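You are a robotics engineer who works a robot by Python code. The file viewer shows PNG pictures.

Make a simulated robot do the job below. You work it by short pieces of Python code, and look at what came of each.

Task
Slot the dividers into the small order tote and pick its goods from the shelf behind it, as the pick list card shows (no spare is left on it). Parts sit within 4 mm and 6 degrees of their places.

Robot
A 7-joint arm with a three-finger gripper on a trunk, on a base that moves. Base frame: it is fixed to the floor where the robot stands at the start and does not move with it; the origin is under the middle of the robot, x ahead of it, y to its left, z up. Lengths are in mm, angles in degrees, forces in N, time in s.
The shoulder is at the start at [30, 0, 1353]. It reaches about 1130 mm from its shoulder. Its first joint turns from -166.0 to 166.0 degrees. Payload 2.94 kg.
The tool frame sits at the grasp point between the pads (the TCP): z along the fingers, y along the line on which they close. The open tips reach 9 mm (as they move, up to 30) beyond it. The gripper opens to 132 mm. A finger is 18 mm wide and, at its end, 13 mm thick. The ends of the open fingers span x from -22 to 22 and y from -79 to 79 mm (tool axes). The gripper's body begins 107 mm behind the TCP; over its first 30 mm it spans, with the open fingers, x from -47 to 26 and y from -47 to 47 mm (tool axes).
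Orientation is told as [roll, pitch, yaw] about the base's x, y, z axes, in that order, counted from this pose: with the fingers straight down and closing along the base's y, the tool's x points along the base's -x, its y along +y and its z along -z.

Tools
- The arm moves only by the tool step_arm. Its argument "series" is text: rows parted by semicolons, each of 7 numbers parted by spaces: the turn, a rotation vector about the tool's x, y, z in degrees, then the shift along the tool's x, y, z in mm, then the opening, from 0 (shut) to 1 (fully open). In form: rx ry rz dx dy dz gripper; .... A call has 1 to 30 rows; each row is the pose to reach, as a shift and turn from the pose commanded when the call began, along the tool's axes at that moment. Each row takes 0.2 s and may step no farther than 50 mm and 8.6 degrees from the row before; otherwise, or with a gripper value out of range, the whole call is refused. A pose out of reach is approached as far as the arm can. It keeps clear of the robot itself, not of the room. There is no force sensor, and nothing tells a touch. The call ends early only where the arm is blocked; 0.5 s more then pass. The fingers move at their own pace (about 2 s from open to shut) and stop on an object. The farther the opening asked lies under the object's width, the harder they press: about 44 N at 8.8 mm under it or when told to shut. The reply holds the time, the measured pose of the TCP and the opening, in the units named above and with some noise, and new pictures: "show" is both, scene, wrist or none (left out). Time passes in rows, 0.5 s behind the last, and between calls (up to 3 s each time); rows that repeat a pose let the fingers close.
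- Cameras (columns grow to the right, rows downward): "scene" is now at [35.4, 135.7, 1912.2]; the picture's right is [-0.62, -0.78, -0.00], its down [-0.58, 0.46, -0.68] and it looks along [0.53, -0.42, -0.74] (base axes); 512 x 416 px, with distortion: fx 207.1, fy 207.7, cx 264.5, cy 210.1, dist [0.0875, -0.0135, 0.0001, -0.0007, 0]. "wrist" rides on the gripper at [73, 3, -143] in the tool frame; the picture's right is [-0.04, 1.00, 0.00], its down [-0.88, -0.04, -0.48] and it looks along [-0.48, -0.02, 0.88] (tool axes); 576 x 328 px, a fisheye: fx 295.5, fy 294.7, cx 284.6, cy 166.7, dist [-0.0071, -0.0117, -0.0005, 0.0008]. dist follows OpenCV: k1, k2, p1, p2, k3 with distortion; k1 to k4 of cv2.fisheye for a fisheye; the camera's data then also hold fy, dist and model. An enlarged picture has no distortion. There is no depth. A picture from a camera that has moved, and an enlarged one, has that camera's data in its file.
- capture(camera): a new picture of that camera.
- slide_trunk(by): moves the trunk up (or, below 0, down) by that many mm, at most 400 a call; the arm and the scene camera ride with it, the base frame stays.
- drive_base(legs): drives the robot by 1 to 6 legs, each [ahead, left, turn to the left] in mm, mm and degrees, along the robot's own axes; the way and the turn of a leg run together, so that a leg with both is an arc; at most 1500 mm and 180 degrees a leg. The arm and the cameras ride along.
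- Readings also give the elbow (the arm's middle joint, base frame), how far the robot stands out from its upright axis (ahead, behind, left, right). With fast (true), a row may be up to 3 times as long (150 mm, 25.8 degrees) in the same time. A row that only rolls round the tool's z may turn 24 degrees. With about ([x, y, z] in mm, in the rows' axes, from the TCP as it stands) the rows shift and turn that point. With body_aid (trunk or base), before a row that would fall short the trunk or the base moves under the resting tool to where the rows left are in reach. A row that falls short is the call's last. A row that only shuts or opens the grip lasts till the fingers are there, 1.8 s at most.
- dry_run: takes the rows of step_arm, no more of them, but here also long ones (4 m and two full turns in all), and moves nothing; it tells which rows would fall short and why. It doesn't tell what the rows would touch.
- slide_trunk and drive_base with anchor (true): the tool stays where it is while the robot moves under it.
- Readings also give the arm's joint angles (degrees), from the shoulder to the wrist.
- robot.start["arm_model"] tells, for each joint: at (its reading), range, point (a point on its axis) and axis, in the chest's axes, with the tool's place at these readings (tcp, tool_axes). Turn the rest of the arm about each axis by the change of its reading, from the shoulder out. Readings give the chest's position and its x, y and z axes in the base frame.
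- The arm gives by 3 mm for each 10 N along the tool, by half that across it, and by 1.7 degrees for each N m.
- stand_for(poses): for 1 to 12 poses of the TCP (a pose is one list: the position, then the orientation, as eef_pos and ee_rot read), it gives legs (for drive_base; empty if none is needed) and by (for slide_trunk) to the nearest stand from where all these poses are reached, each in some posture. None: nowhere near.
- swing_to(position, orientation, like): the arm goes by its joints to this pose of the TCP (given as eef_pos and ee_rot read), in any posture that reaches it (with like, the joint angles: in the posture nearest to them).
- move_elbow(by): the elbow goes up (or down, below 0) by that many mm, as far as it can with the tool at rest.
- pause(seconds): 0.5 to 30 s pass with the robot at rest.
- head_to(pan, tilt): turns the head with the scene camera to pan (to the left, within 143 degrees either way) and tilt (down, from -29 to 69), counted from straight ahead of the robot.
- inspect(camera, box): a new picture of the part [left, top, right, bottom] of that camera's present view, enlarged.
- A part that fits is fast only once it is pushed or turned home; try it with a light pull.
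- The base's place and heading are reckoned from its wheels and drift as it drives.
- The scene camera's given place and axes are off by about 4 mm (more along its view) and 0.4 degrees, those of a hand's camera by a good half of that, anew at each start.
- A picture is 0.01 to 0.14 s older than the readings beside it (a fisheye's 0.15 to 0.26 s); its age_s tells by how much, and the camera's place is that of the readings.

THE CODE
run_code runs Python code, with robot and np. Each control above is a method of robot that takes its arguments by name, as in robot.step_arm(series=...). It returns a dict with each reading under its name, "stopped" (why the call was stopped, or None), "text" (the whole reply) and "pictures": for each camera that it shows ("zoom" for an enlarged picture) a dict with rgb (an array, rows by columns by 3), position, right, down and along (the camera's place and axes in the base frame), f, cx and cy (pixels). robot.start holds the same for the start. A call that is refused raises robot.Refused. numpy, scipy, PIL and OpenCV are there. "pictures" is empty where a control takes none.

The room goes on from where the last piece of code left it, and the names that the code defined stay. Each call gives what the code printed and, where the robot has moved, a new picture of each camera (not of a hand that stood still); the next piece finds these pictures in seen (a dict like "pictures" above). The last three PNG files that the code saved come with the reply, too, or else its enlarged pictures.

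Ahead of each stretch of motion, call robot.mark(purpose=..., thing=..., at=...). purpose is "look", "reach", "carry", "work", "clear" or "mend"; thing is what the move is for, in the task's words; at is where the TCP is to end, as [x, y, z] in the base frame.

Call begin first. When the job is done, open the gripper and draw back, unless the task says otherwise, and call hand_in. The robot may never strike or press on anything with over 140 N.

Request:
begin()

```text
The code runs in /workdir/runs/start0.
t: 0.0
eef_pos: [172.7, -489.8, 1344.7]
ee_rot: [0.1, 0.1, 0.0]
opening: 132.0
joint angles: [73.8, 2.0, 17.8, 98.3, 0.0, 61.9, -73.8]
elbow: [61.7, -117.0, 1769.8]
trunk travel left (down, up): [-417.0, 123.0]
robot x, y, heading: [0.7, 3.5, -0.1]
stands out: [270.0, 270.0, 270.0, 578.0]
chest position: [2.2, -3.1, 1351.1]
chest axes: [[1.0, 0.0, -0.0014], [0.0, 1.0, 0.0022], [0.0014, -0.0022, 1.0]]
head pan, tilt: [-38.6, 47.3]
at 0 s; pictures: scene, wrist
```

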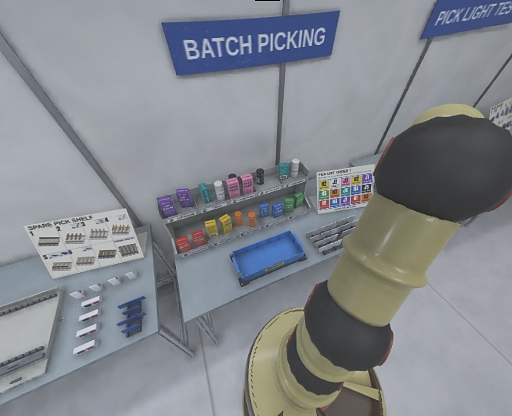

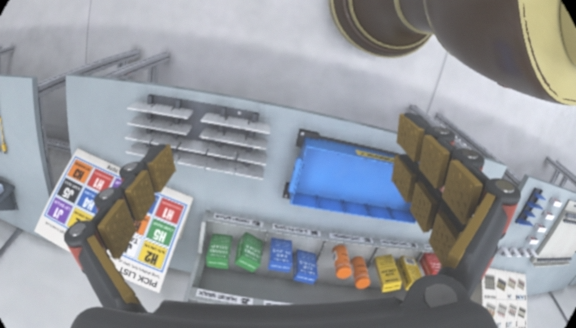

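```python
import json
from PIL import Image
s=robot.start
print({k:v for k,v in s.items() if k not in('pictures',)})
for c,p in s['pictures'].items():
    print(c,{k:v for k,v in p.items() if k!='rgb'})
def save(p,name,scale=1):
    im=Image.fromarray(p['rgb'])
    if scale!=1: im=im.resize((int(im.width*scale),int(im.height*scale)),Image.LANCZOS)
    im.save(name)
def zoom(cam,box,name):
    r=robot.inspect(camera=cam,box=box)
    p=r['pictures']['zoom']
    save(p,name)
    print(name,p['rgb'].shape,{k:v for k,v in p.items() if k!='rgb'})
    return p
z1=zoom('scene',[305,155,385,220],'z1.png')
z2=zoom('scene',[150,150,320,290],'z2.png')
z3=zoom('scene',[295,205,375,270],'z3.png')
```

```text
{'stopped': None, 'text': 't: 0.0\neef_pos: [172.7, -489.8, 1344.7]\nee_rot: [0.1, 0.1, 0.0]\nopening: 132.0\njoint angles: [73.8, 2.0, 17.8, 98.3, 0.0, 61.9, -73.8]\nelbow: [61.7, -117.0, 1769.8]\ntrunk travel left (down, up): [-417.0, 123.0]\nrobot x, y, heading: [0.7, 3.5, -0.1]\nstands out: [270.0, 270.0, 270.0, 578.0]\nchest position: [2.2, -3.1, 1351.1]\nchest axes: [[1.0, 0.0, -0.0014], [0.0, 1.0, 0.0022], [0.0014, -0.0022, 1.0]]\nhead pan, tilt: [-38.6, 47.3]', 't': 0.0, 'eef_pos': [172.7, -489.8, 1344.7], 'ee_rot': [0.1, 0.1, 0.0], 'opening': 132.0, 'joint angles': [73.8, 2.0, 17.8, 98.3, 0.0, 61.9, -73.8], 'elbow': [61.7, -117.0, 1769.8], 'trunk travel left (down, up)': [-417.0, 123.0], 'robot x, y, heading': [0.7, 3.5, -0.1], 'stands out': [270.0, 270.0, 270.0, 578.0], 'chest position': [2.2, -3.1, 1351.1], 'chest axes': [[1.0, 0.0, -0.0014], [0.0, 1.0, 0.0022], [0.0014, -0.0022, 1.0]], 'head pan, tilt': [-38.6, 47.3], 'arm_model': {'at': [73.77, 1.97, 17.81, 98.29, 0.0, 61.86, -73.77], 'range': [[-164.0, 164.0], [-84.0, 118.0], [-26.0, 95.0], [2.0, 147.0], [-164.0, 164.0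], [-115.0, 115.0], [-172.0, 172.0]], 'point': [[28.3, 2.6, -176.9], [28.1, 3.0, 1.1], [29.9, -3.9, 224.6], [61.7, -113.7, 421.2], [99.8, -244.4, 396.1], [169.2, -482.5, 264.6], [169.3, -482.7, 194.6]], 'axis': [[0.0014, -0.0022, -1.0], [0.9602, 0.2795, 0.0008], [0.9602, 0.2795, 0.0008], [0.9602, 0.2795, 0.0008], [0.2473, -0.8482, -0.4684], [0.9602, 0.2795, 0.0008], [0.0018, -0.0033, -1.0]], 'slides': [False, False, False, False, False, False, False], 'tcp': [169.6, -483.4, -3.4], 'tool_axes': [[-1.0, 0.0, -0.0018], [0.0, 1.0, -0.0033], [0.0018, -0.0033, -1.0]]}}
scene {'position': array([  35.4,  135.7, 1912.2]), 'right': array([-0.6244, -0.7811, -0.0008]), 'down': array([-0.5754,  0.4606, -0.6759]), 'along': array([ 0.5283, -0.4215, -0.737 ]), 'f': 207.1, 'cx': 264.5, 'cy': 210.1, 'fy': 207.7, 'dist': array([ 0.0875, -0.0135,  0.0001, -0.0007,  0.    ]), 'model': 'radial', 'age_s': 0.047}
wrist {'position': array([ 101.3, -486.8, 1488. ]), 'right': array([4.290e-02, 9.991e-01, 8.000e-04]), 'down': array([ 0.8791, -0.0381,  0.4752]), 'along': array([ 0.4748, -0.0197, -0.8798]), 'f': 295.5, 'cx': 284.6, 'cy': 166.7, 'fy': 294.7, 'dist': array([-0.0071, -0.0117, -0.0005,  0.0008]), 'model': 'fisheye', 'age_s': 0.183}
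z1.png (416, 512, 3) {'position': array([  35.4,  135.7, 1912.2]), 'right': array([-0.6244, -0.7811, -0.0008]), 'down': array([-0.5754,  0.4606, -0.6759]), 'along': array([ 0.5283, -0.4215, -0.737 ]), 'f': 1339.6, 'cx': -254.1, 'cy': 352.5, 'age_s': 0.047}
z2.png (416, 512, 3) {'position': array([  35.4,  135.7, 1912.2]), 'right': array([-0.6244, -0.7811, -0.0008]), 'down': array([-0.5754,  0.4606, -0.6759]), 'along': array([ 0.5283, -0.4215, -0.737 ]), 'f': 624.4, 'cx': 341.0, 'cy': 179.0, 'age_s': 0.047}
z3.png (416, 512, 3) {'position': array([  35.4,  135.7, 1912.2]), 'right': array([-0.6244, -0.7811, -0.0008]), 'down': array([-0.5754,  0.4606, -0.6759]), 'along': array([ 0.5283, -0.4215, -0.737 ]), 'f': 1341.2, 'cx': -192.3, 'cy': 32.6, 'age_s': 0.047}
at 0 s; pictures: z1.png, z2.png, z3.png
```

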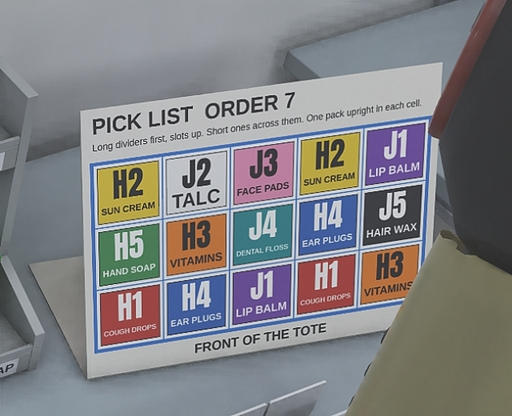

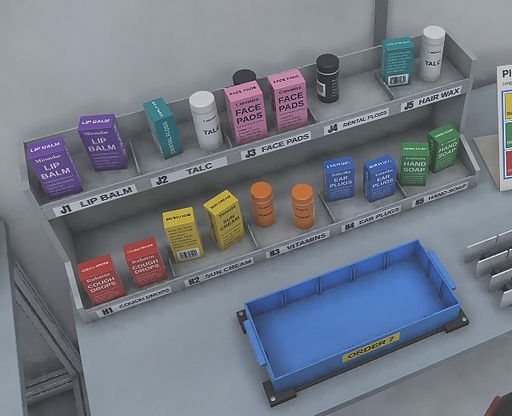

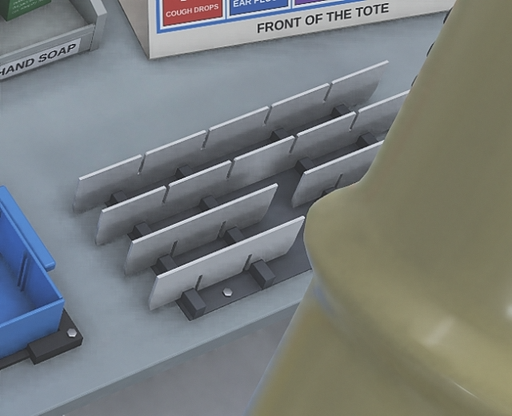

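```python
z4=zoom('scene',[150,170,235,240],'z1.png')
z5=zoom('scene',[225,150,310,220],'z2.png')
z6=zoom('scene',[225,222,310,292],'z3.png')
```

```text
z1.png (416, 512, 3) {'position': array([  35.4,  135.7, 1912.2]), 'right': array([-0.6244, -0.7811, -0.0008]), 'down': array([-0.5754,  0.4606, -0.6759]), 'along': array([ 0.5283, -0.4215, -0.737 ]), 'f': 1239.3, 'cx': 677.7, 'cy': 237.9, 'age_s': 0.047}
z2.png (416, 512, 3) {'position': array([  35.4,  135.7, 1912.2]), 'right': array([-0.6244, -0.7811, -0.0008]), 'down': array([-0.5754,  0.4606, -0.6759]), 'along': array([ 0.5283, -0.4215, -0.737 ]), 'f': 1241.9, 'cx': 237.8, 'cy': 356.6, 'age_s': 0.047}
z3.png (416, 512, 3) {'position': array([  35.4,  135.7, 1912.2]), 'right': array([-0.6244, -0.7811, -0.0008]), 'down': array([-0.5754,  0.4606, -0.6759]), 'along': array([ 0.5283, -0.4215, -0.737 ]), 'f': 1252.9, 'cx': 237.9, 'cy': -71.8, 'age_s': 0.047}
at 0 s; pictures: z1.png, z2.png, z3.png
```

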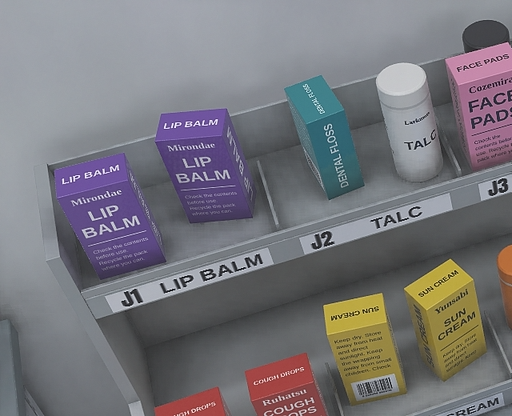

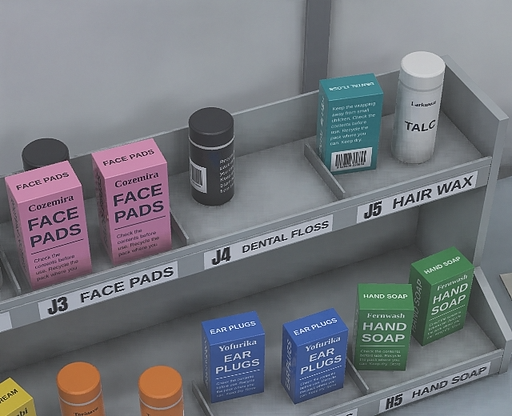

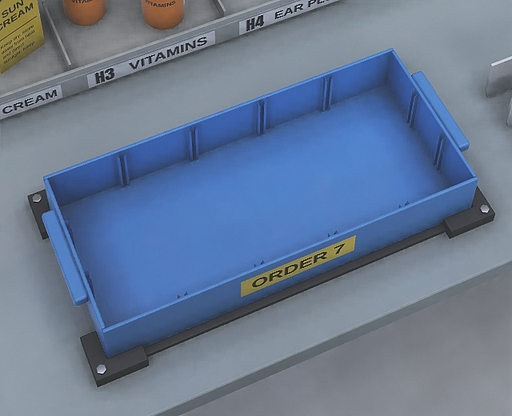

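```python
w1=zoom('wrist',[115,85,285,185],'w1.png')
w2=zoom('wrist',[270,120,440,230],'w2.png')
w3=zoom('wrist',[190,200,450,310],'w3.png')
```

```text
w1.png (576, 576, 3) {'position': array([ 101.3, -486.8, 1488. ]), 'right': array([4.290e-02, 9.991e-01, 8.000e-04]), 'down': array([ 0.8791, -0.0381,  0.4752]), 'along': array([ 0.4748, -0.0197, -0.8798]), 'f': 856.6, 'cx': 574.7, 'cy': 396.5, 'age_s': 0.183}
w2.png (576, 576, 3) {'position': array([ 101.3, -486.8, 1488. ]), 'right': array([4.290e-02, 9.991e-01, 8.000e-04]), 'down': array([ 0.8791, -0.0381,  0.4752]), 'along': array([ 0.4748, -0.0197, -0.8798]), 'f': 895.3, 'cx': 44.6, 'cy': 258.6, 'age_s': 0.183}
w3.png (576, 576, 3) {'position': array([ 101.3, -486.8, 1488. ]), 'right': array([4.290e-02, 9.991e-01, 8.000e-04]), 'down': array([ 0.8791, -0.0381,  0.4752]), 'along': array([ 0.4748, -0.0197, -0.8798]), 'f': 541.9, 'cx': 196.9, 'cy': 92.3, 'age_s': 0.183}
at 0 s; pictures: w1.png, w2.png, w3.png
```

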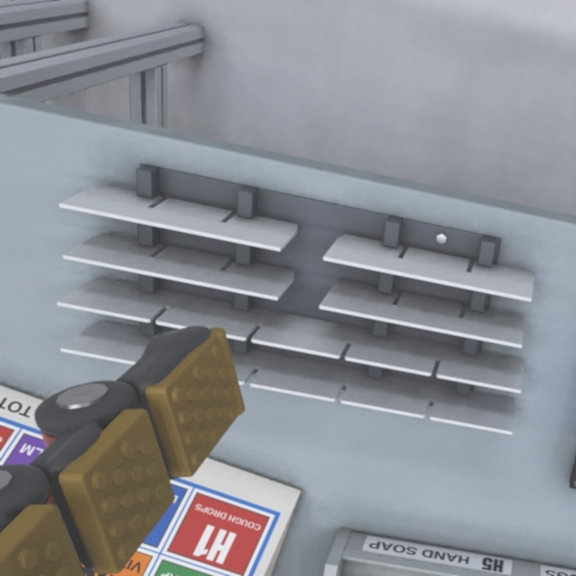

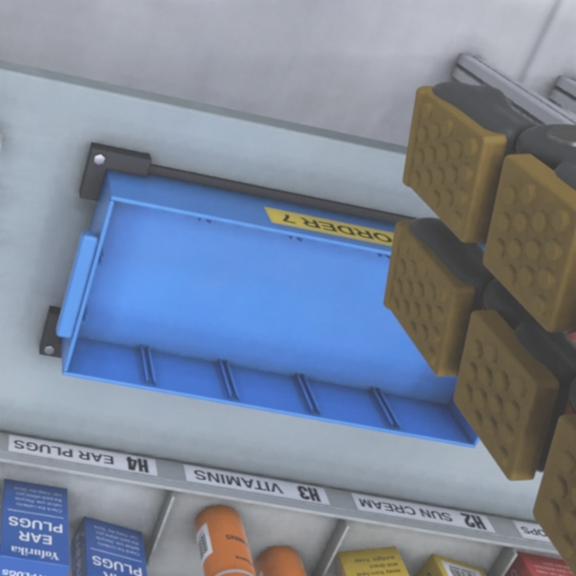

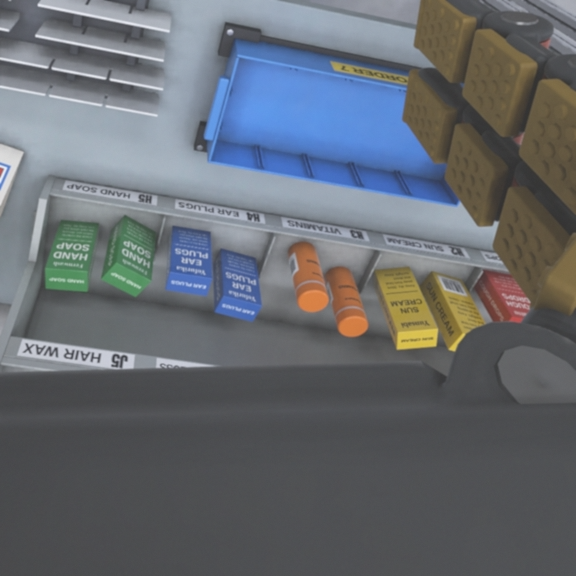

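```python
import cv2
from scipy.spatial.transform import Rotation as Rot
np.set_printoptions(precision=1,suppress=True,linewidth=160)
def ray(p,u,v):
    fy=p.get('fy',p['f'])
    if 'dist' in p and p.get('dist') is not None:
        K=np.array([[p['f'],0,p['cx']],[0,fy,p['cy']],[0,0,1.]])
        pt=np.array([[[u,v]]],float)
        if p['model']=='fisheye': x,y=cv2.fisheye.undistortPoints(pt,K,np.array(p['dist'],float))[0,0]
        else: x,y=cv2.undistortPoints(pt,K,np.array(p['dist'],float))[0,0]
    else:
        x=(u-p['cx'])/p['f']; y=(v-p['cy'])/fy
    d=np.array(p['right'])*x+np.array(p['down'])*y+np.array(p['along'])
    return np.array(p['position'],float), d/np.linalg.norm(d)
def proj(p,P):
    P=np.atleast_2d(np.array(P,float))
    Rm=np.array([p['right'],p['down'],p['along']])
    C=(P-np.array(p['position']))@Rm.T
    fy=p.get('fy',p['f'])
    if 'dist' in p and p.get('dist') is not None:
        K=np.array([[p['f'],0,p['cx']],[0,fy,p['cy']],[0,0,1.]])
        if p['model']=='fisheye': return cv2.fisheye.projectPoints(C[None],np.zeros(3),np.zeros(3),K,np.array(p['dist'],float))[0][0]
        return cv2.projectPoints(C,np.zeros(3),np.zeros(3),K,np.array(p['dist'],float))[0][:,0]
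    return np.c_[C[:,0]/C[:,2]*p['f']+p['cx'],C[:,1]/C[:,2]*fy+p['cy']]
def tri(*obs):
    A=np.zeros((3,3));b=np.zeros(3);rs=[]
    for p,u,v in obs:
        o,d=ray(p,u,v);M=np.eye(3)-np.outer(d,d);A+=M;b+=M@o;rs.append((o,M))
    X=np.linalg.solve(A,b)
    return X,[round(float(np.linalg.norm(M@(X-o))),1) for o,M in rs]
def onz(p,u,v,z):
    o,d=ray(p,u,v);return o+d*(z-o[2])/d[2]
print('tote BR',tri((z6,392,48),(w2,62,375)))
print('tote FR',tri((z6,477,178),(w2,112,199)))
print('tote BL',tri((z6,43,177),(w2,476,444)))
print('bolt FR',tri((z6,485,209),(w2,99,159)))
print('rack bolt',tri((z3,227,292),(w1,441,238)))
print('long far left top',tri((z3,79,179),(w1,512,432)))
print('long far right top',tri((z3,388,62),(w1,61,349)))
print('long2 left top',tri((z3,102,210),(w1,521,390)))
print('short left top',tri((z3,131,243),(w1,523,345)))
print('short right top',tri((z3,277,185),(w1,319,307)))
print('short0 left top',tri((z3,156,280),(w1,532,298)))
print('short0 right top',tri((z3,303,218),(w1,323,257)))
print('vit1 top',tri((z5,161,381),(w3,313,301)))
print('vit2 top',tri((z5,80,377),(w3,353,326)))
```

```text
tote BR (array([ 560.1, -490.8,  851.6]), [0.2, 0.2])
tote FR (array([ 393.5, -446.3,  852.5]), [0.3, 0.3])
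tote BL (array([ 655.3, -117.3,  852.2]), [1.9, 1.9])
bolt FR (array([ 380. , -453.6,  803.5]), [0.0, 0.0])
rack bolt (array([ 321.2, -608. ,  792.5]), [0.4, 0.4])
long far left top (array([ 478.9, -557. ,  850.1]), [0.7, 0.7])
long far right top (array([ 380.3, -916.7,  856. ]), [0.1, 0.1])
long2 left top (array([ 438.4, -546.3,  851.2]), [1.5, 1.5])
short left top (array([ 397.1, -541.6,  849.1]), [0.8, 0.8])
short right top (array([ 354.3, -701.6,  851.5]), [0.4, 0.4])
short0 left top (array([ 356.9, -531.6,  845.8]), [0.2, 0.2])
short0 right top (array([ 314.7, -692.1,  848.1]), [0.2, 0.2])
vit1 top (array([ 764.5, -342.2,  926.9]), [0.5, 0.5])
vit2 top (array([ 821.7, -277.9,  927.8]), [0.8, 0.8])
at 0 s; pictures: none, as the robot has not moved
```

```python
th0=np.radians(-14.5)
def toB(P,th=th0):
    P=np.array(P,float);c,s_=np.cos(th),np.sin(th)
    return np.array([c*P[0]+s_*P[1],-s_*P[0]+c*P[1],P[2]])
for i in range(4):
    r=robot.capture(camera='scene'); print(r['text'][:300].replace('\n',' | '))
S0=robot.start['pictures']['scene'];W0=robot.start['pictures']['wrist']
print('edge',toB(onz(z6,157,414,790)),toB(onz(z6,511,249,790)),toB(onz(w1,0,97,790)),toB(onz(w1,575,222,790)))
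print('J5 label',[toB(tri((z5,372,211),(w3,121,359))[0]),tri((z5,372,211),(w3,121,359))[1]])
print('H5 label',[toB(tri((z5,392,401),(w3,146,199))[0]),tri((z5,392,401),(w3,146,199))[1]])
print('soap top',[toB(tri((z5,385,296),(w3,67,282))[0]),tri((z5,385,296),(w3,67,282))[1]])
print('ear top',[toB(tri((z5,232,329),(w3,188,287))[0]),tri((z5,232,329),(w3,188,287))[1]])
for n,(p,u,v) in dict(lip1=(z4,90,177),lip2=(z4,194,126),floss=(z4,313,100),talc=(z4,402,81),wax=(z5,211,121),talc2=(z5,422,65)).items():
    print(n,[toB(onz(p,u,v,z)) for z in (1050,1080,1110)])
for n,(p,u,v) in dict(c1=(z2,96,268),c2=(z2,142,251)).items():
    print(n,[toB(onz(p,u,v,z)) for z in (900,927)])
zz=zoom('scene',[130,140,400,360],'z1.png')
zz=zoom('scene',[230,280,400,416],'z2.png')
```

```text
taken
taken
taken
taken
edge [430.2  28.1 790. ] [ 438.8 -349.7  790. ] [ 422.5 -859.7  790. ] [ 426.7 -401.   790. ]
J5 label [array([ 873.1, -408.7, 1029.5]), [1.2, 1.2]]
H5 label [array([ 785.7, -408. ,  808.5]), [0.6, 0.6]]
soap top [array([ 973.3, -504.3,  802.8]), [21.2, 21.2]]
ear top [array([ 995.3, -296.5,  779.9]), [0.6, 0.6]]
lip1 [array([1034.8,  314.4, 1050. ]), array([ 998.8,  308.4, 1080. ]), array([ 962.8,  302.3, 1110. ])]
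lip2 [array([1068.8,  208. , 1050. ]), array([1031.6,  205.7, 1080. ]), array([ 994.4,  203.3, 1110. ])]
floss [array([1058.8,   87. , 1050. ]), array([1022. ,   88.9, 1080. ]), array([ 985.1,   90.7, 1110. ])]
talc [array([1050.3,   -6.7, 1050. ]), array([1013.8,   -1.6, 1080. ]), array([ 977.2,    3.5, 1110. ])]
wax [array([1067.3, -303.6, 1050. ]), array([1030.2, -288.2, 1080. ]), array([ 993.1, -272.7, 1110. ])]
talc2 [array([1064.9, -578.3, 1050. ]), array([1027.9, -553.3, 1080. ]), array([ 990.9, -528.3, 1110. ])]
c1 [array([828.5, 292.5, 900. ]), array([806.4, 288.4, 927. ])]
c2 [array([832.5, 202.2, 900. ]), array([810.3, 200.5, 927. ])]
z1.png (416, 512, 3) {'position': array([  35.4,  135.7, 1912.2]), 'right': array([-0.6, -0.8, -0. ]), 'down': array([-0.6,  0.5, -0.7]), 'along': array([ 0.5, -0.4, -0.7]), 'f': 404.3, 'cx': 254.7, 'cy': 135.0, 'age_s': 0.047}
z2.png (416, 512, 3) {'position': array([  35.4,  135.7, 1912.2]), 'right': array([-0.6, -0.8, -0. ]), 'down': array([-0.6,  0.5, -0.7]), 'along': array([ 0.5, -0.4, -0.7]), 'f': 644.6, 'cx': 105.9, 'cy': -195.1, 'age_s': 0.047}
at 0 s; pictures: z1.png, z2.png
```

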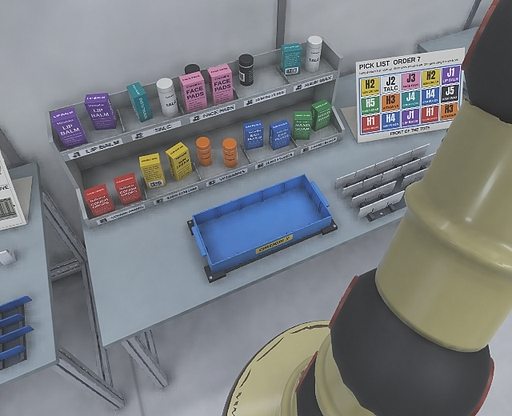

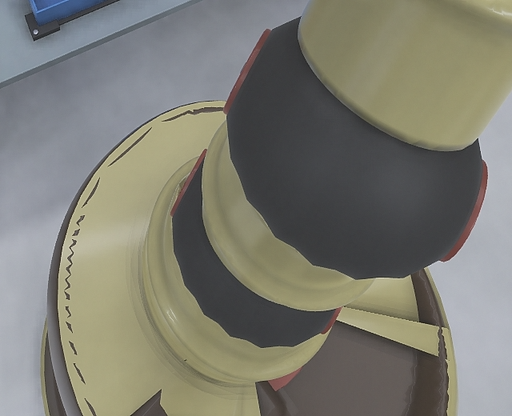

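```python
A_lowL=robot.inspect(camera='scene',box=[165,200,250,269])['pictures']['zoom']
A_lowR=robot.inspect(camera='scene',box=[230,180,315,249])['pictures']['zoom']
def fromB(P,th=th0):
    P=np.array(P,float);c,s_=np.cos(th),np.sin(th)
    return np.array([c*P[0]-s_*P[1],s_*P[0]+c*P[1],P[2]])
tgt=fromB([105,-150,0]);print(tgt)
d=tgt[:2]-np.array([0.7,3.5]);a=np.radians(-0.1-14.4/2)
leg=[float(np.cos(a)*d[0]+np.sin(a)*d[1]),float(-np.sin(a)*d[0]+np.cos(a)*d[1]),-14.4];print(leg)
tcp_end=fromB([105+172,-150-493,1344.7])
robot.mark(purpose='reach',thing='long divider',at=[float(x) for x in tcp_end])
r=robot.drive_base(legs=[leg]);print(r['text'])
robot.mark(purpose='look',thing='order tote and shelf',at=[float(x) for x in r['eef_pos']])
r=robot.head_to(pan=-12,tilt=53);print(r['text'])
last=r
```

```text
[  64.1 -171.5    0. ]
[85.12245862366623, -165.53777049650967, -14.4]
t: 2.1
eef_pos: [111.1, -692.9, 1344.9]
ee_rot: [0.3, 0.2, -14.3]
opening: 132.0
joint angles: [73.7, 1.9, 17.8, 98.4, -0.1, 61.9, -73.7]
elbow: [99.3, -303.9, 1771.9]
trunk travel left (down, up): [-417.0, 123.0]
robot x, y, heading: [63.1, -176.4, -14.2]
stands out: [270.0, 291.0, 270.0, 578.0]
chest position: [63.9, -180.4, 1352.3]
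chest axes: [[0.9689, -0.2476, -0.0018], [0.2476, 0.9689, 0.0032], [0.001, -0.0035, 1.0]]
head pan, tilt: [-38.6, 47.3]
t: 3.4
eef_pos: [110.7, -692.4, 1344.0]
ee_rot: [0.2, 0.1, -14.3]
opening: 132.0
joint angles: [73.8, 2.0, 17.8, 98.3, 0.0, 61.9, -73.7]
elbow: [96.5, -306.6, 1773.3]
trunk travel left (down, up): [-417.0, 123.0]
robot x, y, heading: [63.1, -176.2, -14.2]
stands out: [270.0, 291.0, 270.0, 578.0]
chest position: [64.8, -179.2, 1351.9]
chest axes: [[0.9689, -0.2476, -0.0015], [0.2476, 0.9689, 0.0024], [0.0008, -0.0027, 1.0]]
head pan, tilt: [-12.1, 53.0]
at 3 s; pictures: scene, wrist, 017_zoom.png, 018_zoom.png
```

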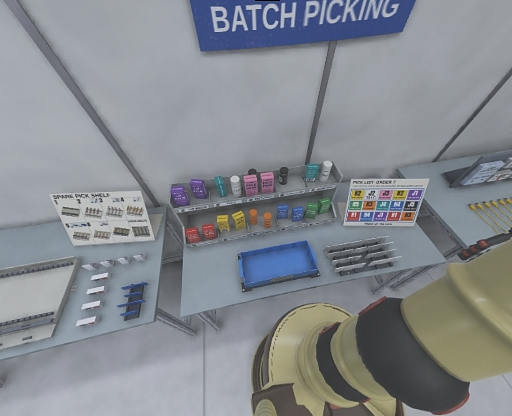

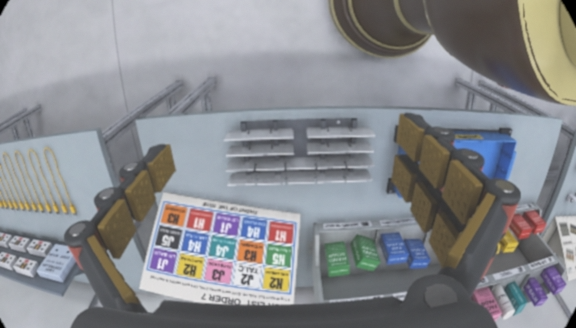

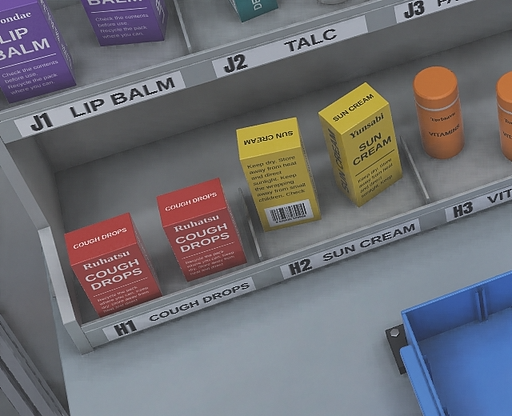

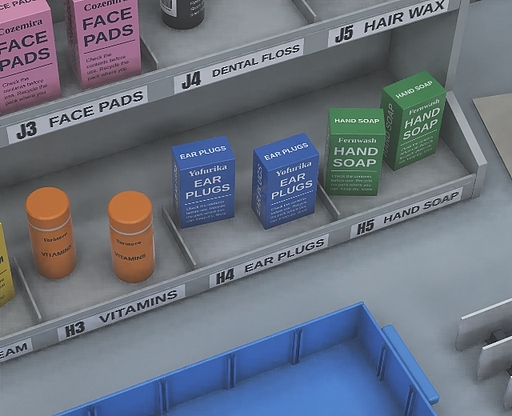

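```python
def insp(cam,box):
    return robot.inspect(camera=cam,box=[int(round(b)) for b in box])['pictures']['zoom']
def pinfo(p): return {k:(np.round(v,4).tolist() if hasattr(v,'shape') else v) for k,v in p.items() if k!='rgb'}
S1=robot.capture(camera='scene')['pictures']['scene'];W1=robot.capture(camera='wrist')['pictures']['wrist']
B_tote=insp('scene',[235,231,322,301]);save(B_tote,'a.png',2)
B_rack=insp('scene',[320,222,405,291]);save(B_rack,'b.png',2)
BW_rack=insp('wrist',[220,105,380,200]);save(BW_rack,'c.png',2)
for p in (S1,W1,B_tote,B_rack,BW_rack):print(pinfo(p))
```

```text
{'position': [150.2, -22.5, 1904.6], 'right': [-0.4452, -0.8954, -0.002], 'down': [-0.7158, 0.3572, -0.6], 'along': [0.538, -0.2657, -0.8], 'f': 207.1, 'cx': 264.5, 'cy': 210.1, 'fy': 207.7, 'dist': [0.0875, -0.0135, 0.0001, -0.0007, 0.0], 'model': 'radial', 'age_s': 0.025}
{'position': [40.5, -671.9, 1488.4], 'right': [0.2913, 0.9566, 0.0043], 'down': [0.8413, -0.2583, 0.4748], 'along': [0.4552, -0.1346, -0.8801], 'f': 295.5, 'cx': 284.6, 'cy': 166.7, 'fy': 294.7, 'dist': [-0.0071, -0.0117, -0.0005, 0.0008], 'model': 'fisheye', 'age_s': 0.195}
{'position': [150.2, -22.5, 1904.6], 'right': [-0.4452, -0.8954, -0.002], 'down': [-0.7158, 0.3572, -0.6], 'along': [0.538, -0.2657, -0.8], 'f': 1224.7, 'cx': 174.0, 'cy': -117.1, 'age_s': 0.025}
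{'position': [150.2, -22.5, 1904.6], 'right': [-0.4452, -0.8954, -0.002], 'down': [-0.7158, 0.3572, -0.6], 'along': [0.538, -0.2657, -0.8], 'f': 1271.0, 'cx': -328.5, 'cy': -70.5, 'age_s': 0.025}
{'position': [40.5, -671.9, 1488.4], 'right': [0.2913, 0.9566, 0.0043], 'down': [0.8413, -0.2583, 0.4748], 'along': [0.4552, -0.1346, -0.8801], 'f': 1017.5, 'cx': 229.4, 'cy': 340.1, 'age_s': 0.195}
at 3 s; pictures: a.png, b.png, c.png
```

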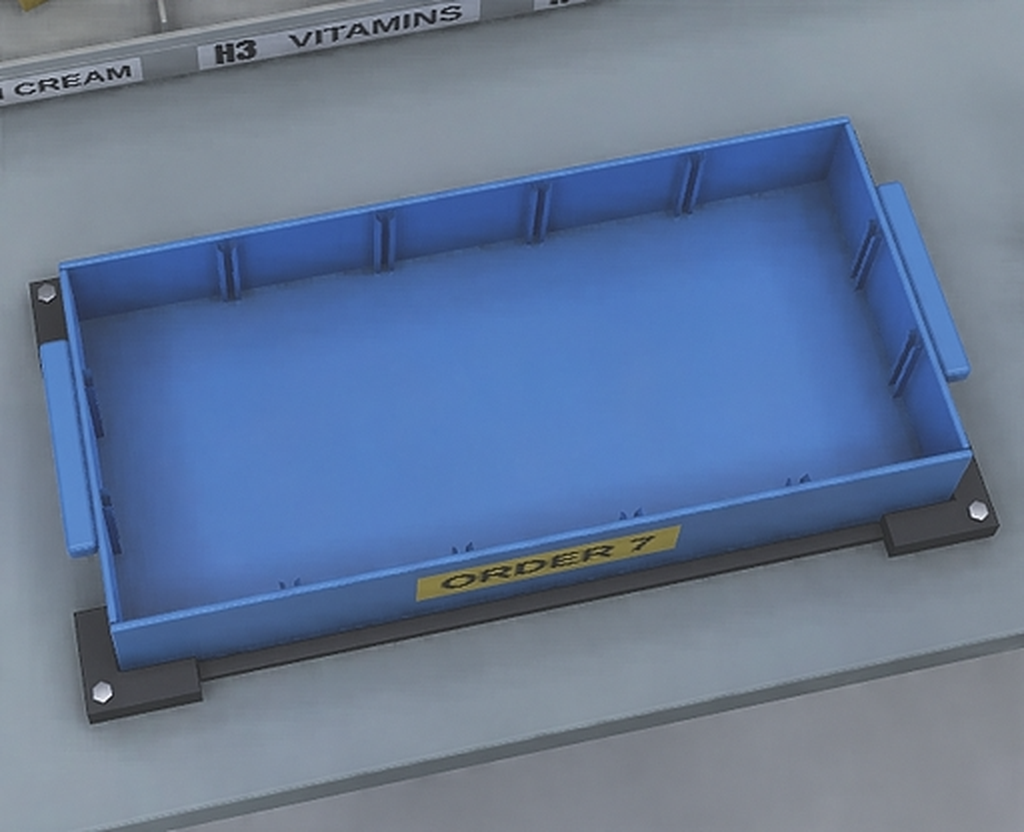

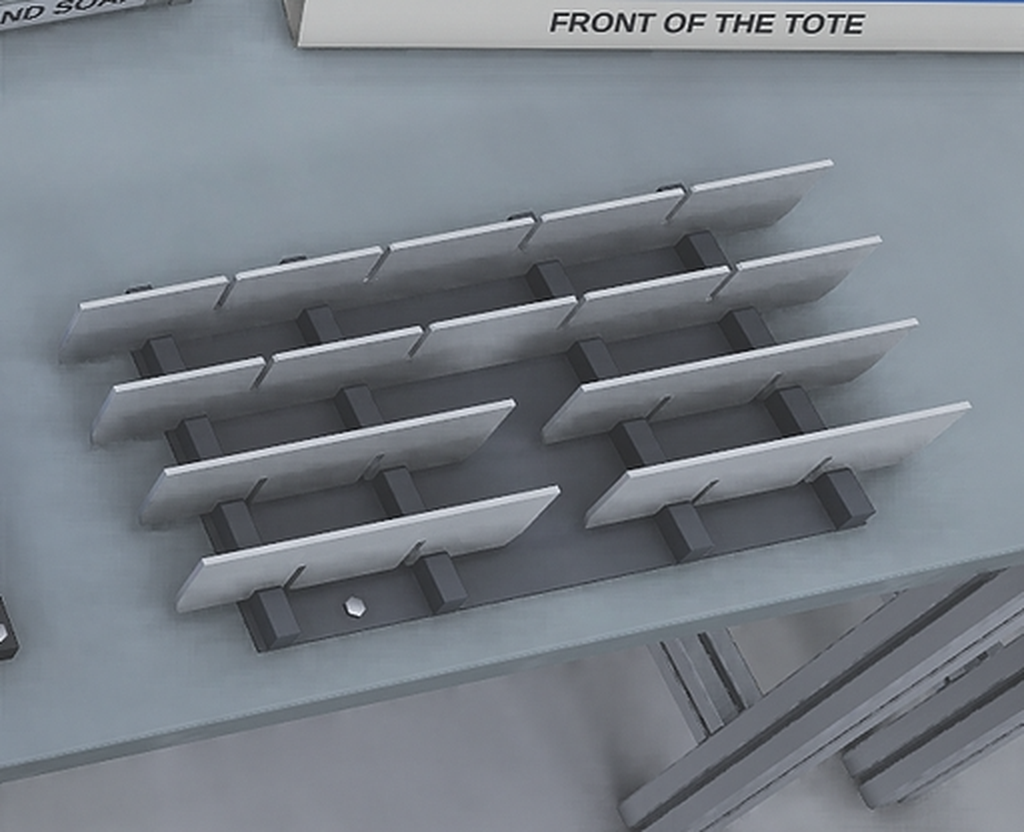

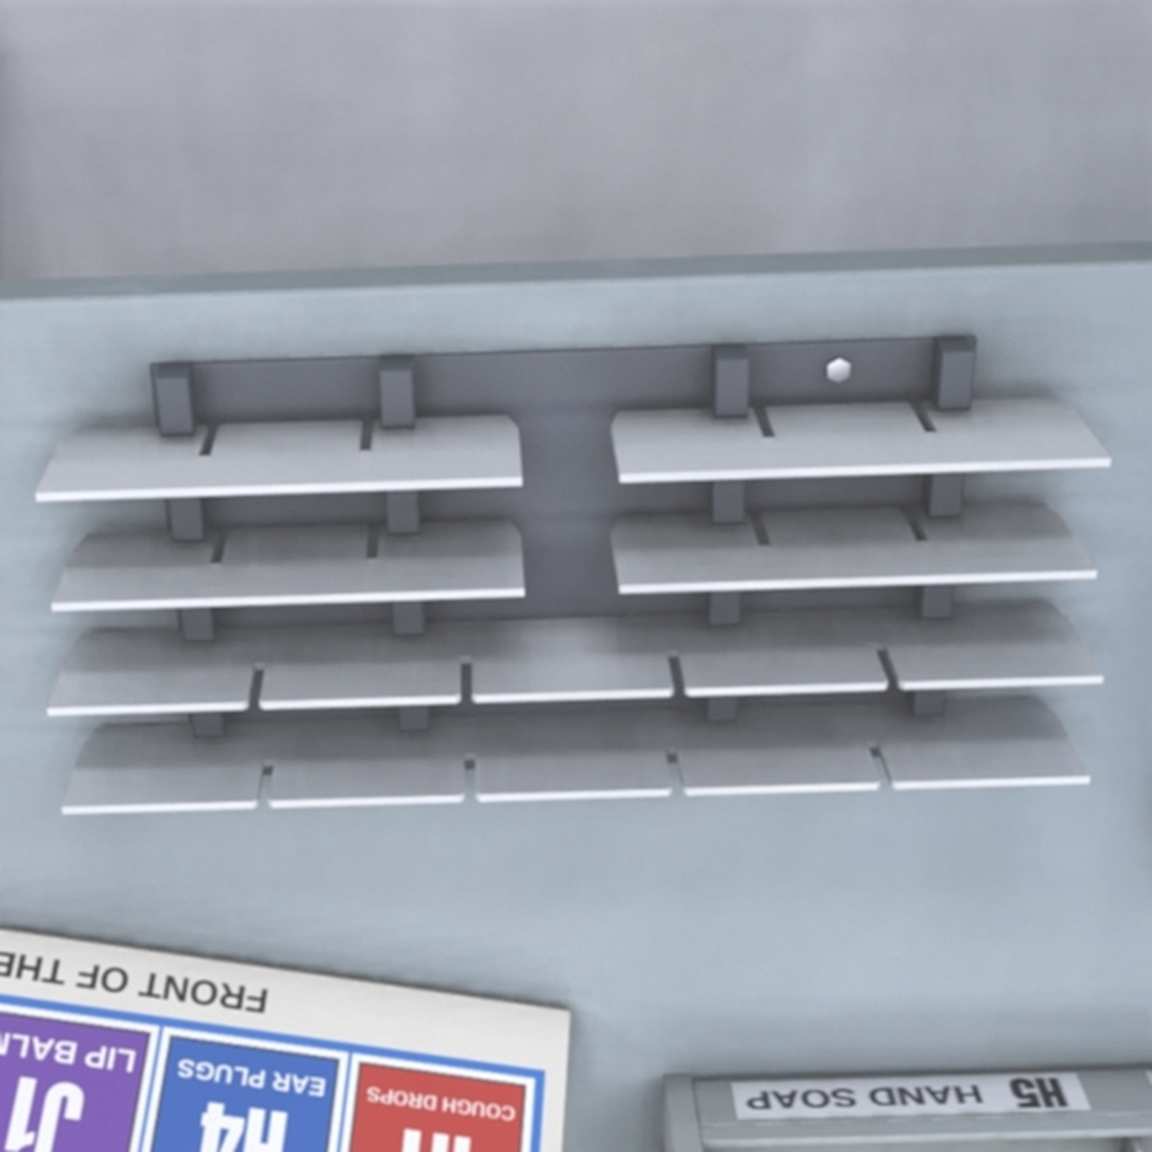

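```python
def h(u,v,k=2): return (u/k-0.5+0.5/k,v/k-0.5+0.5/k)
pts={'LA_l':((80,306),(1090,779)),'LA_r':((832,162),(62,810)),'LB_l':((114,388),(1103,679)),'LB_r':((881,239),(48,711)),
'S1_l':((164,471),(1097,574)),'S1_r':((514,403),(620,589)),'S2_l':((582,387),(525,593)),'S2_r':((917,322),(51,607)),
'S3_l':((203,562),(1111,462)),'S3_r':((559,489),(620,479)),'S4_l':((628,473),(523,483)),'S4_r':((970,405),(36,497)),'bolt':((355,606),(838,370))}
RK={}
for n,(a,b) in pts.items():
    X,e=tri((B_rack,*h(*a)),(BW_rack,*h(*b)));RK[n]=X;print(n,toB(X),e)
for n in ['LA','LB','S1','S2','S3','S4']:
    d=RK[n+'_l']-RK[n+'_r'];print(n,'len',np.linalg.norm(d).round(1),'ang',np.degrees(np.arctan2(-d[0],d[1])).round(2),'mid',toB((RK[n+'_l']+RK[n+'_r'])/2))
for z in (850,853):
    C=[onz(B_tote,*h(*q),z) for q in [(60,265),(848,118),(971,452),(111,627)]]
    print(z,[toB(c) for c in C])
    print([np.linalg.norm(C[i]-C[(i+1)%4]).round(1) for i in range(4)])
BW_tote=insp('wrist',[440,115,530,205]);save(BW_tote,'a.png',2)
BW_card=insp('wrist',[135,180,310,310]);Image.fromarray(BW_card['rgb'][::-1,::-1]).resize((1000,1000),Image.LANCZOS).save('b.png')
B_card=insp('scene',[340,168,435,235]);save(B_card,'c.png',2)
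```

```text
LA_l [ 604.5 -422.7  849. ] [0.9, 0.9]
LA_r [ 602.1 -802.   847.3] [1.1, 1.1]
LB_l [ 563.  -422.4  848.9] [1.1, 1.1]
LB_r [ 559.7 -801.2  848. ] [1.2, 1.2]
S1_l [ 521.3 -428.8  848.6] [1.1, 1.1]
S1_r [ 519.5 -594.8  848.2] [0.8, 0.8]
S2_l [ 519.9 -628.   848.4] [1.1, 1.1]
S2_r [ 518.5 -794.5  846.7] [0.9, 0.9]
S3_l [ 479.  -428.7  849.1] [0.9, 0.9]
S3_r [ 478.  -594.6  848.5] [0.8, 0.8]
S4_l [ 478.2 -627.6  848.7] [1.1, 1.1]
S4_r [ 476.3 -793.6  847.8] [1.0, 1.0]
bolt [ 463.8 -511.7  790.6] [1.1, 1.1]
LA len 379.3 ang -14.86 mid [ 603.3 -612.4  848.1]
LB len 378.8 ang -15.0 mid [ 561.3 -611.8  848.4]
S1 len 166.0 ang -15.12 mid [ 520.4 -511.8  848.4]
S2 len 166.5 ang -14.99 mid [ 519.2 -711.3  847.6]
S3 len 165.9 ang -14.86 mid [ 478.5 -511.6  848.8]
S4 len 166.1 ang -15.15 mid [ 477.3 -710.6  848.3]
850 [array([668.6,  46.3, 850. ]), array([ 666. , -338.8,  850. ]), array([ 494.9, -337.6,  850. ]), array([498.,  48., 850.])]
[np.float64(385.1), np.float64(171.0), np.float64(385.6), np.float64(170.6)]
853 [array([667.1,  46.2, 853. ]), array([ 664.5, -337.8,  853. ]), array([ 493.9, -336.6,  853. ]), array([497. ,  47.9, 853. ])]
[np.float64(384.0), np.float64(170.6), np.float64(384.5), np.float64(170.1)]
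at 3 s; pictures: a.png, b.png, c.png
```

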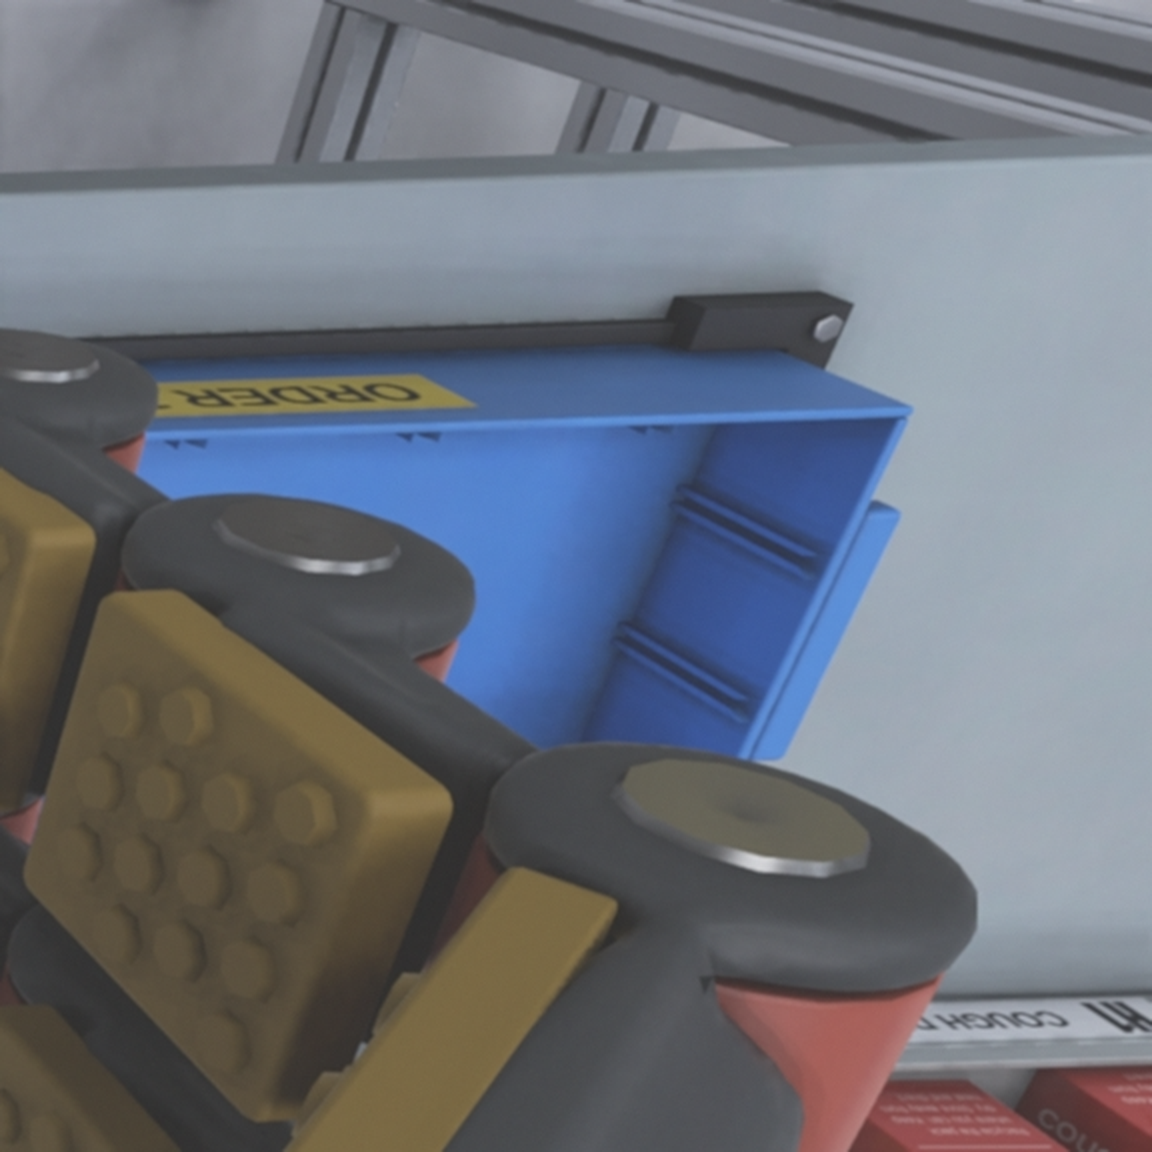

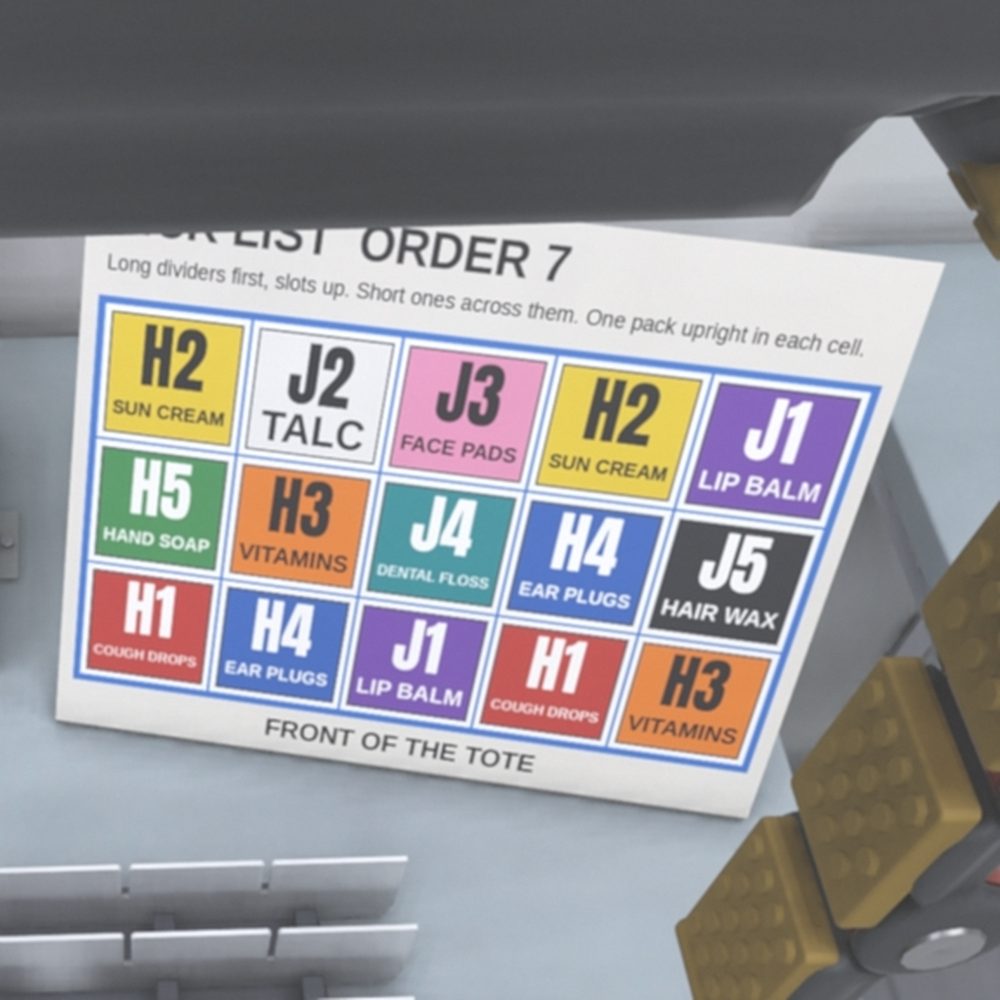

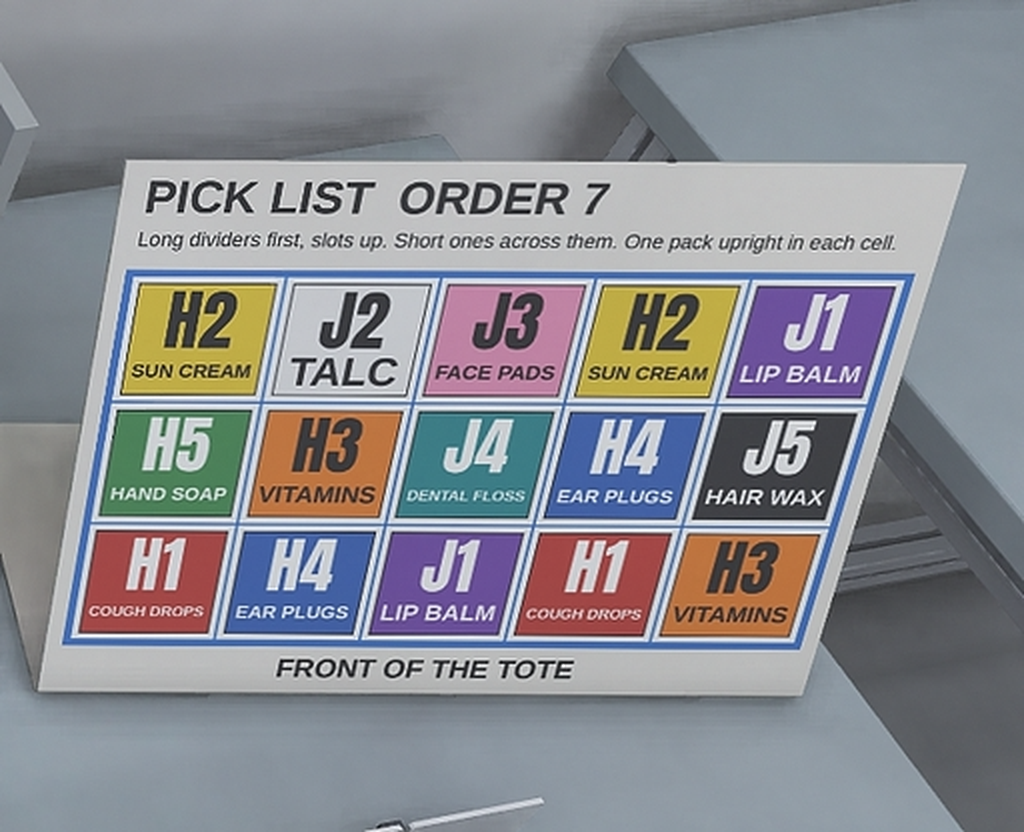

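```python
TH=-14.95
def Bm(): return Rot.from_euler('z',TH,degrees=True).as_matrix()
def toB(P): return np.array(P,float)@Bm()
def fromB(P): return np.array(P,float)@Bm().T
R0=np.diag([-1.,1,-1])
# q = [u,v,z,yaw,tilt,roll,opening_mm] in the bench frame
def q2T(q):
    R=Rot.from_euler('xyz',[q[5],-q[4],q[3]+TH],degrees=True).as_matrix()@R0
    return fromB(q[:3]),R
def r2q(r):
    e=r['ee_rot'];p=toB(r['eef_pos'])
    return np.array([*p,(e[2]-TH+180)%360-180,-e[1],e[0],r['opening']])
def plan(q0,wps,acc=22.,wmax=8.0):
    # wps: list of (q, speed mm/row, blend radius mm)
    Q=[np.array(q0,float)]+[np.array(w[0],float) for w in wps]
    V=[w[1] for w in wps];Bl=[0]+[w[2] if len(w)>2 else 0 for w in wps];Bl[-1]=0
    def L(a,b): return max(np.linalg.norm(b[:3]-a[:3]),np.linalg.norm(b[3:6]-a[3:6])*45/wmax,1e-3)
    Ls=[L(Q[i],Q[i+1]) for i in range(len(wps))]
    D=[];VV=[]
    fa=[0]*len(Q);fb=[0]*len(Q)
    for i in range(1,len(Q)-1):
        fa[i]=min(Bl[i]/Ls[i-1],0.5 if i>1 else 0.9);fb[i]=min(Bl[i]/Ls[i],0.5 if i<len(Q)-2 else 0.9)
    for i in range(len(wps)):
        a=Q[i]+(Q[i+1]-Q[i])*fb[i];b=Q[i+1]+(Q[i]-Q[i+1])*fa[i+1]
        for t in np.linspace(0,1,120,endpoint=False): D.append(a+(b-a)*t);VV.append(V[i])
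        if i+1<len(Q)-1 and fa[i+1]>0:
            c=Q[i+1]+(Q[i+2]-Q[i+1])*fb[i+1]
            for t in np.linspace(0,1,60,endpoint=False):
                D.append((1-t)**2*b+2*t*(1-t)*Q[i+1]+t*t*c);VV.append(V[i]*(1-t)+V[i+1]*t)
    D.append(Q[-1]);VV.append(V[-1]);D=np.array(D);VV=np.array(VV,float)
    ds=np.array([max(np.linalg.norm(D[i+1,:3]-D[i,:3]),np.linalg.norm(D[i+1,3:6]-D[i,3:6])*45/wmax,1e-5) for i in range(len(D)-1)])
    v=VV.copy();v[0]=min(v[0],4);v[-1]=min(v[-1],3)
    for i in range(1,len(v)): v[i]=min(v[i],np.sqrt(v[i-1]**2+2*acc*ds[i-1]))
    for i in range(len(v)-2,-1,-1): v[i]=min(v[i],np.sqrt(v[i+1]**2+2*acc*ds[i]))
    t=np.r_[0,np.cumsum(ds/(0.5*(v[1:]+v[:-1])))]
    n=max(1,int(np.ceil(t[-1]-0.02)))
    tt=np.linspace(0,t[-1],n+1)[1:]
    return np.array([np.interp(tt,t,D[:,k]) for k in range(7)]).T
def rows_of(q0,qs):
    p0,Ra=q2T(q0);out=[]
    for q in qs:
        p,R=q2T(q);rv=Rot.from_matrix(Ra.T@R).as_rotvec(degrees=True);d=Ra.T@(p-p0)
        out.append(' '.join('%.3f'%x for x in [*rv,*d])+' %.4f'%np.clip(q[6]/132,0,1))
    return '; '.join(out)
LOG=[]
def run(qs,show=None,quiet=False):
    global qc,last
    qs=list(qs)
    while qs:
        part,qs=qs[:30],qs[30:]
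        kw={'show':show} if show else {}
        r=robot.step_arm(series=rows_of(qc,part),**kw)
        qc=np.array(part[-1],float);last=r;m=r2q(r);LOG.append((qc.copy(),m,r))
        if not quiet: print('t',r['t'],'rows',len(part),'cmd',np.round(qc,2).tolist(),'\n   meas-cmd',np.round(m-qc,2).tolist(),'open',r['opening'],'J',r['joint angles'],'stop',r['stopped'])
        if r['stopped']: print(r['text']);break
    return r
def dry(qs):
    qs=list(qs)
    if len(qs)>30: qs=[qs[int(round(i))] for i in np.linspace(0,len(qs)-1,30)]
    return robot.dry_run(series=rows_of(qc,qs))['text']
def mark(purpose,thing,q): robot.mark(purpose=purpose,thing=thing,at=[round(float(x),1) for x in fromB(q[:3])])
qc=r2q(last);print(qc)
for n in ['LA','LB','S1','S2','S3','S4']: print(n,toB((RK[n+'_l']+RK[n+'_r'])/2))
LBm=toB((RK['LB_l']+RK['LB_r'])/2)
q1=[LBm[0],LBm[1],1060,90,0,0,26]
qs=plan(qc,[(q1,45)]);qs[:,6]=np.linspace(132,26,len(qs)+1)[1:]
print(len(qs));print(dry(qs))
```

```text
[ 285.6 -640.4 1344.     0.7   -0.1    0.2  132. ]
LA [ 608.1 -607.6  848.1]
LB [ 566.1 -607.4  848.4]
S1 [ 524.4 -507.7  848.4]
S2 [ 524.8 -707.2  847.6]
S3 [ 482.5 -507.9  848.8]
S4 [ 482.8 -706.8  848.3]
13
every row is in reach
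at 3 s; pictures: scene, wrist
```

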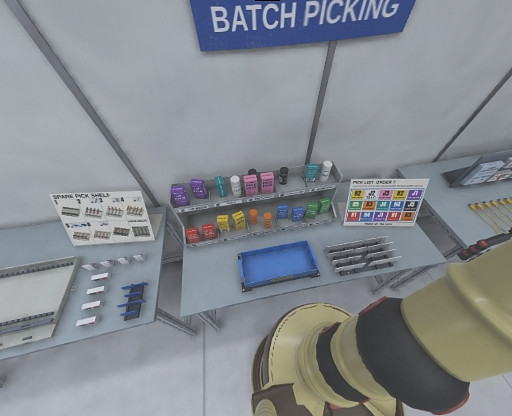

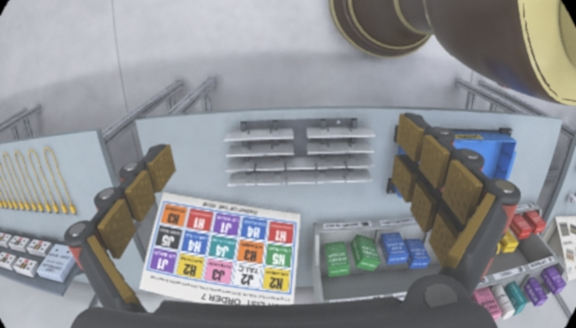

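```python
B_sh=[insp('scene',b) for b in ([162,165,247,234],[212,155,297,224],[265,152,350,221],[175,195,260,264],[255,185,340,254])]
B_tote2=insp('scene',[235,231,322,301]);B_rack2=insp('scene',[320,222,405,291])
BW_sh=[insp('wrist',b) for b in ([310,205,440,300],[465,200,575,320])]
print(pinfo(B_tote2),pinfo(B_tote))
mark('reach','long divider',[LBm[0],LBm[1],853])
r=run(qs)
C_W=robot.capture(camera='wrist')['pictures']['wrist'];print(pinfo(C_W))
save(C_W,'a.png',2)
```

```text
{'position': [150.2, -22.5, 1904.6], 'right': [-0.4452, -0.8954, -0.002], 'down': [-0.7158, 0.3572, -0.6], 'along': [0.538, -0.2657, -0.8], 'f': 1224.7, 'cx': 174.0, 'cy': -117.1, 'age_s': 0.025} {'position': [150.2, -22.5, 1904.6], 'right': [-0.4452, -0.8954, -0.002], 'down': [-0.7158, 0.3572, -0.6], 'along': [0.538, -0.2657, -0.8], 'f': 1224.7, 'cx': 174.0, 'cy': -117.1, 'age_s': 0.025}
t 6.5 rows 13 cmd [566.1, -607.36, 1060.0, 90.0, 0.0, 0.0, 26.0] 
   meas-cmd [-1.21, 0.44, 0.6, -0.15, -0.3, -0.1, -0.1] open 25.9 J [47.4, 30.8, 27.4, 83.2, -0.1, 38.0, -136.7] stop None
{'position': [367.1, -801.5, 1203.4], 'right': [-0.9539, 0.3, -0.0035], 'down': [0.2631, 0.8419, 0.4712], 'along': [0.1443, 0.4486, -0.882], 'f': 295.5, 'cx': 284.6, 'cy': 166.7, 'fy': 294.7, 'dist': [-0.0071, -0.0117, -0.0005, 0.0008], 'model': 'fisheye', 'age_s': 0.202}
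at 7 s; pictures: scene, wrist, a.png
```

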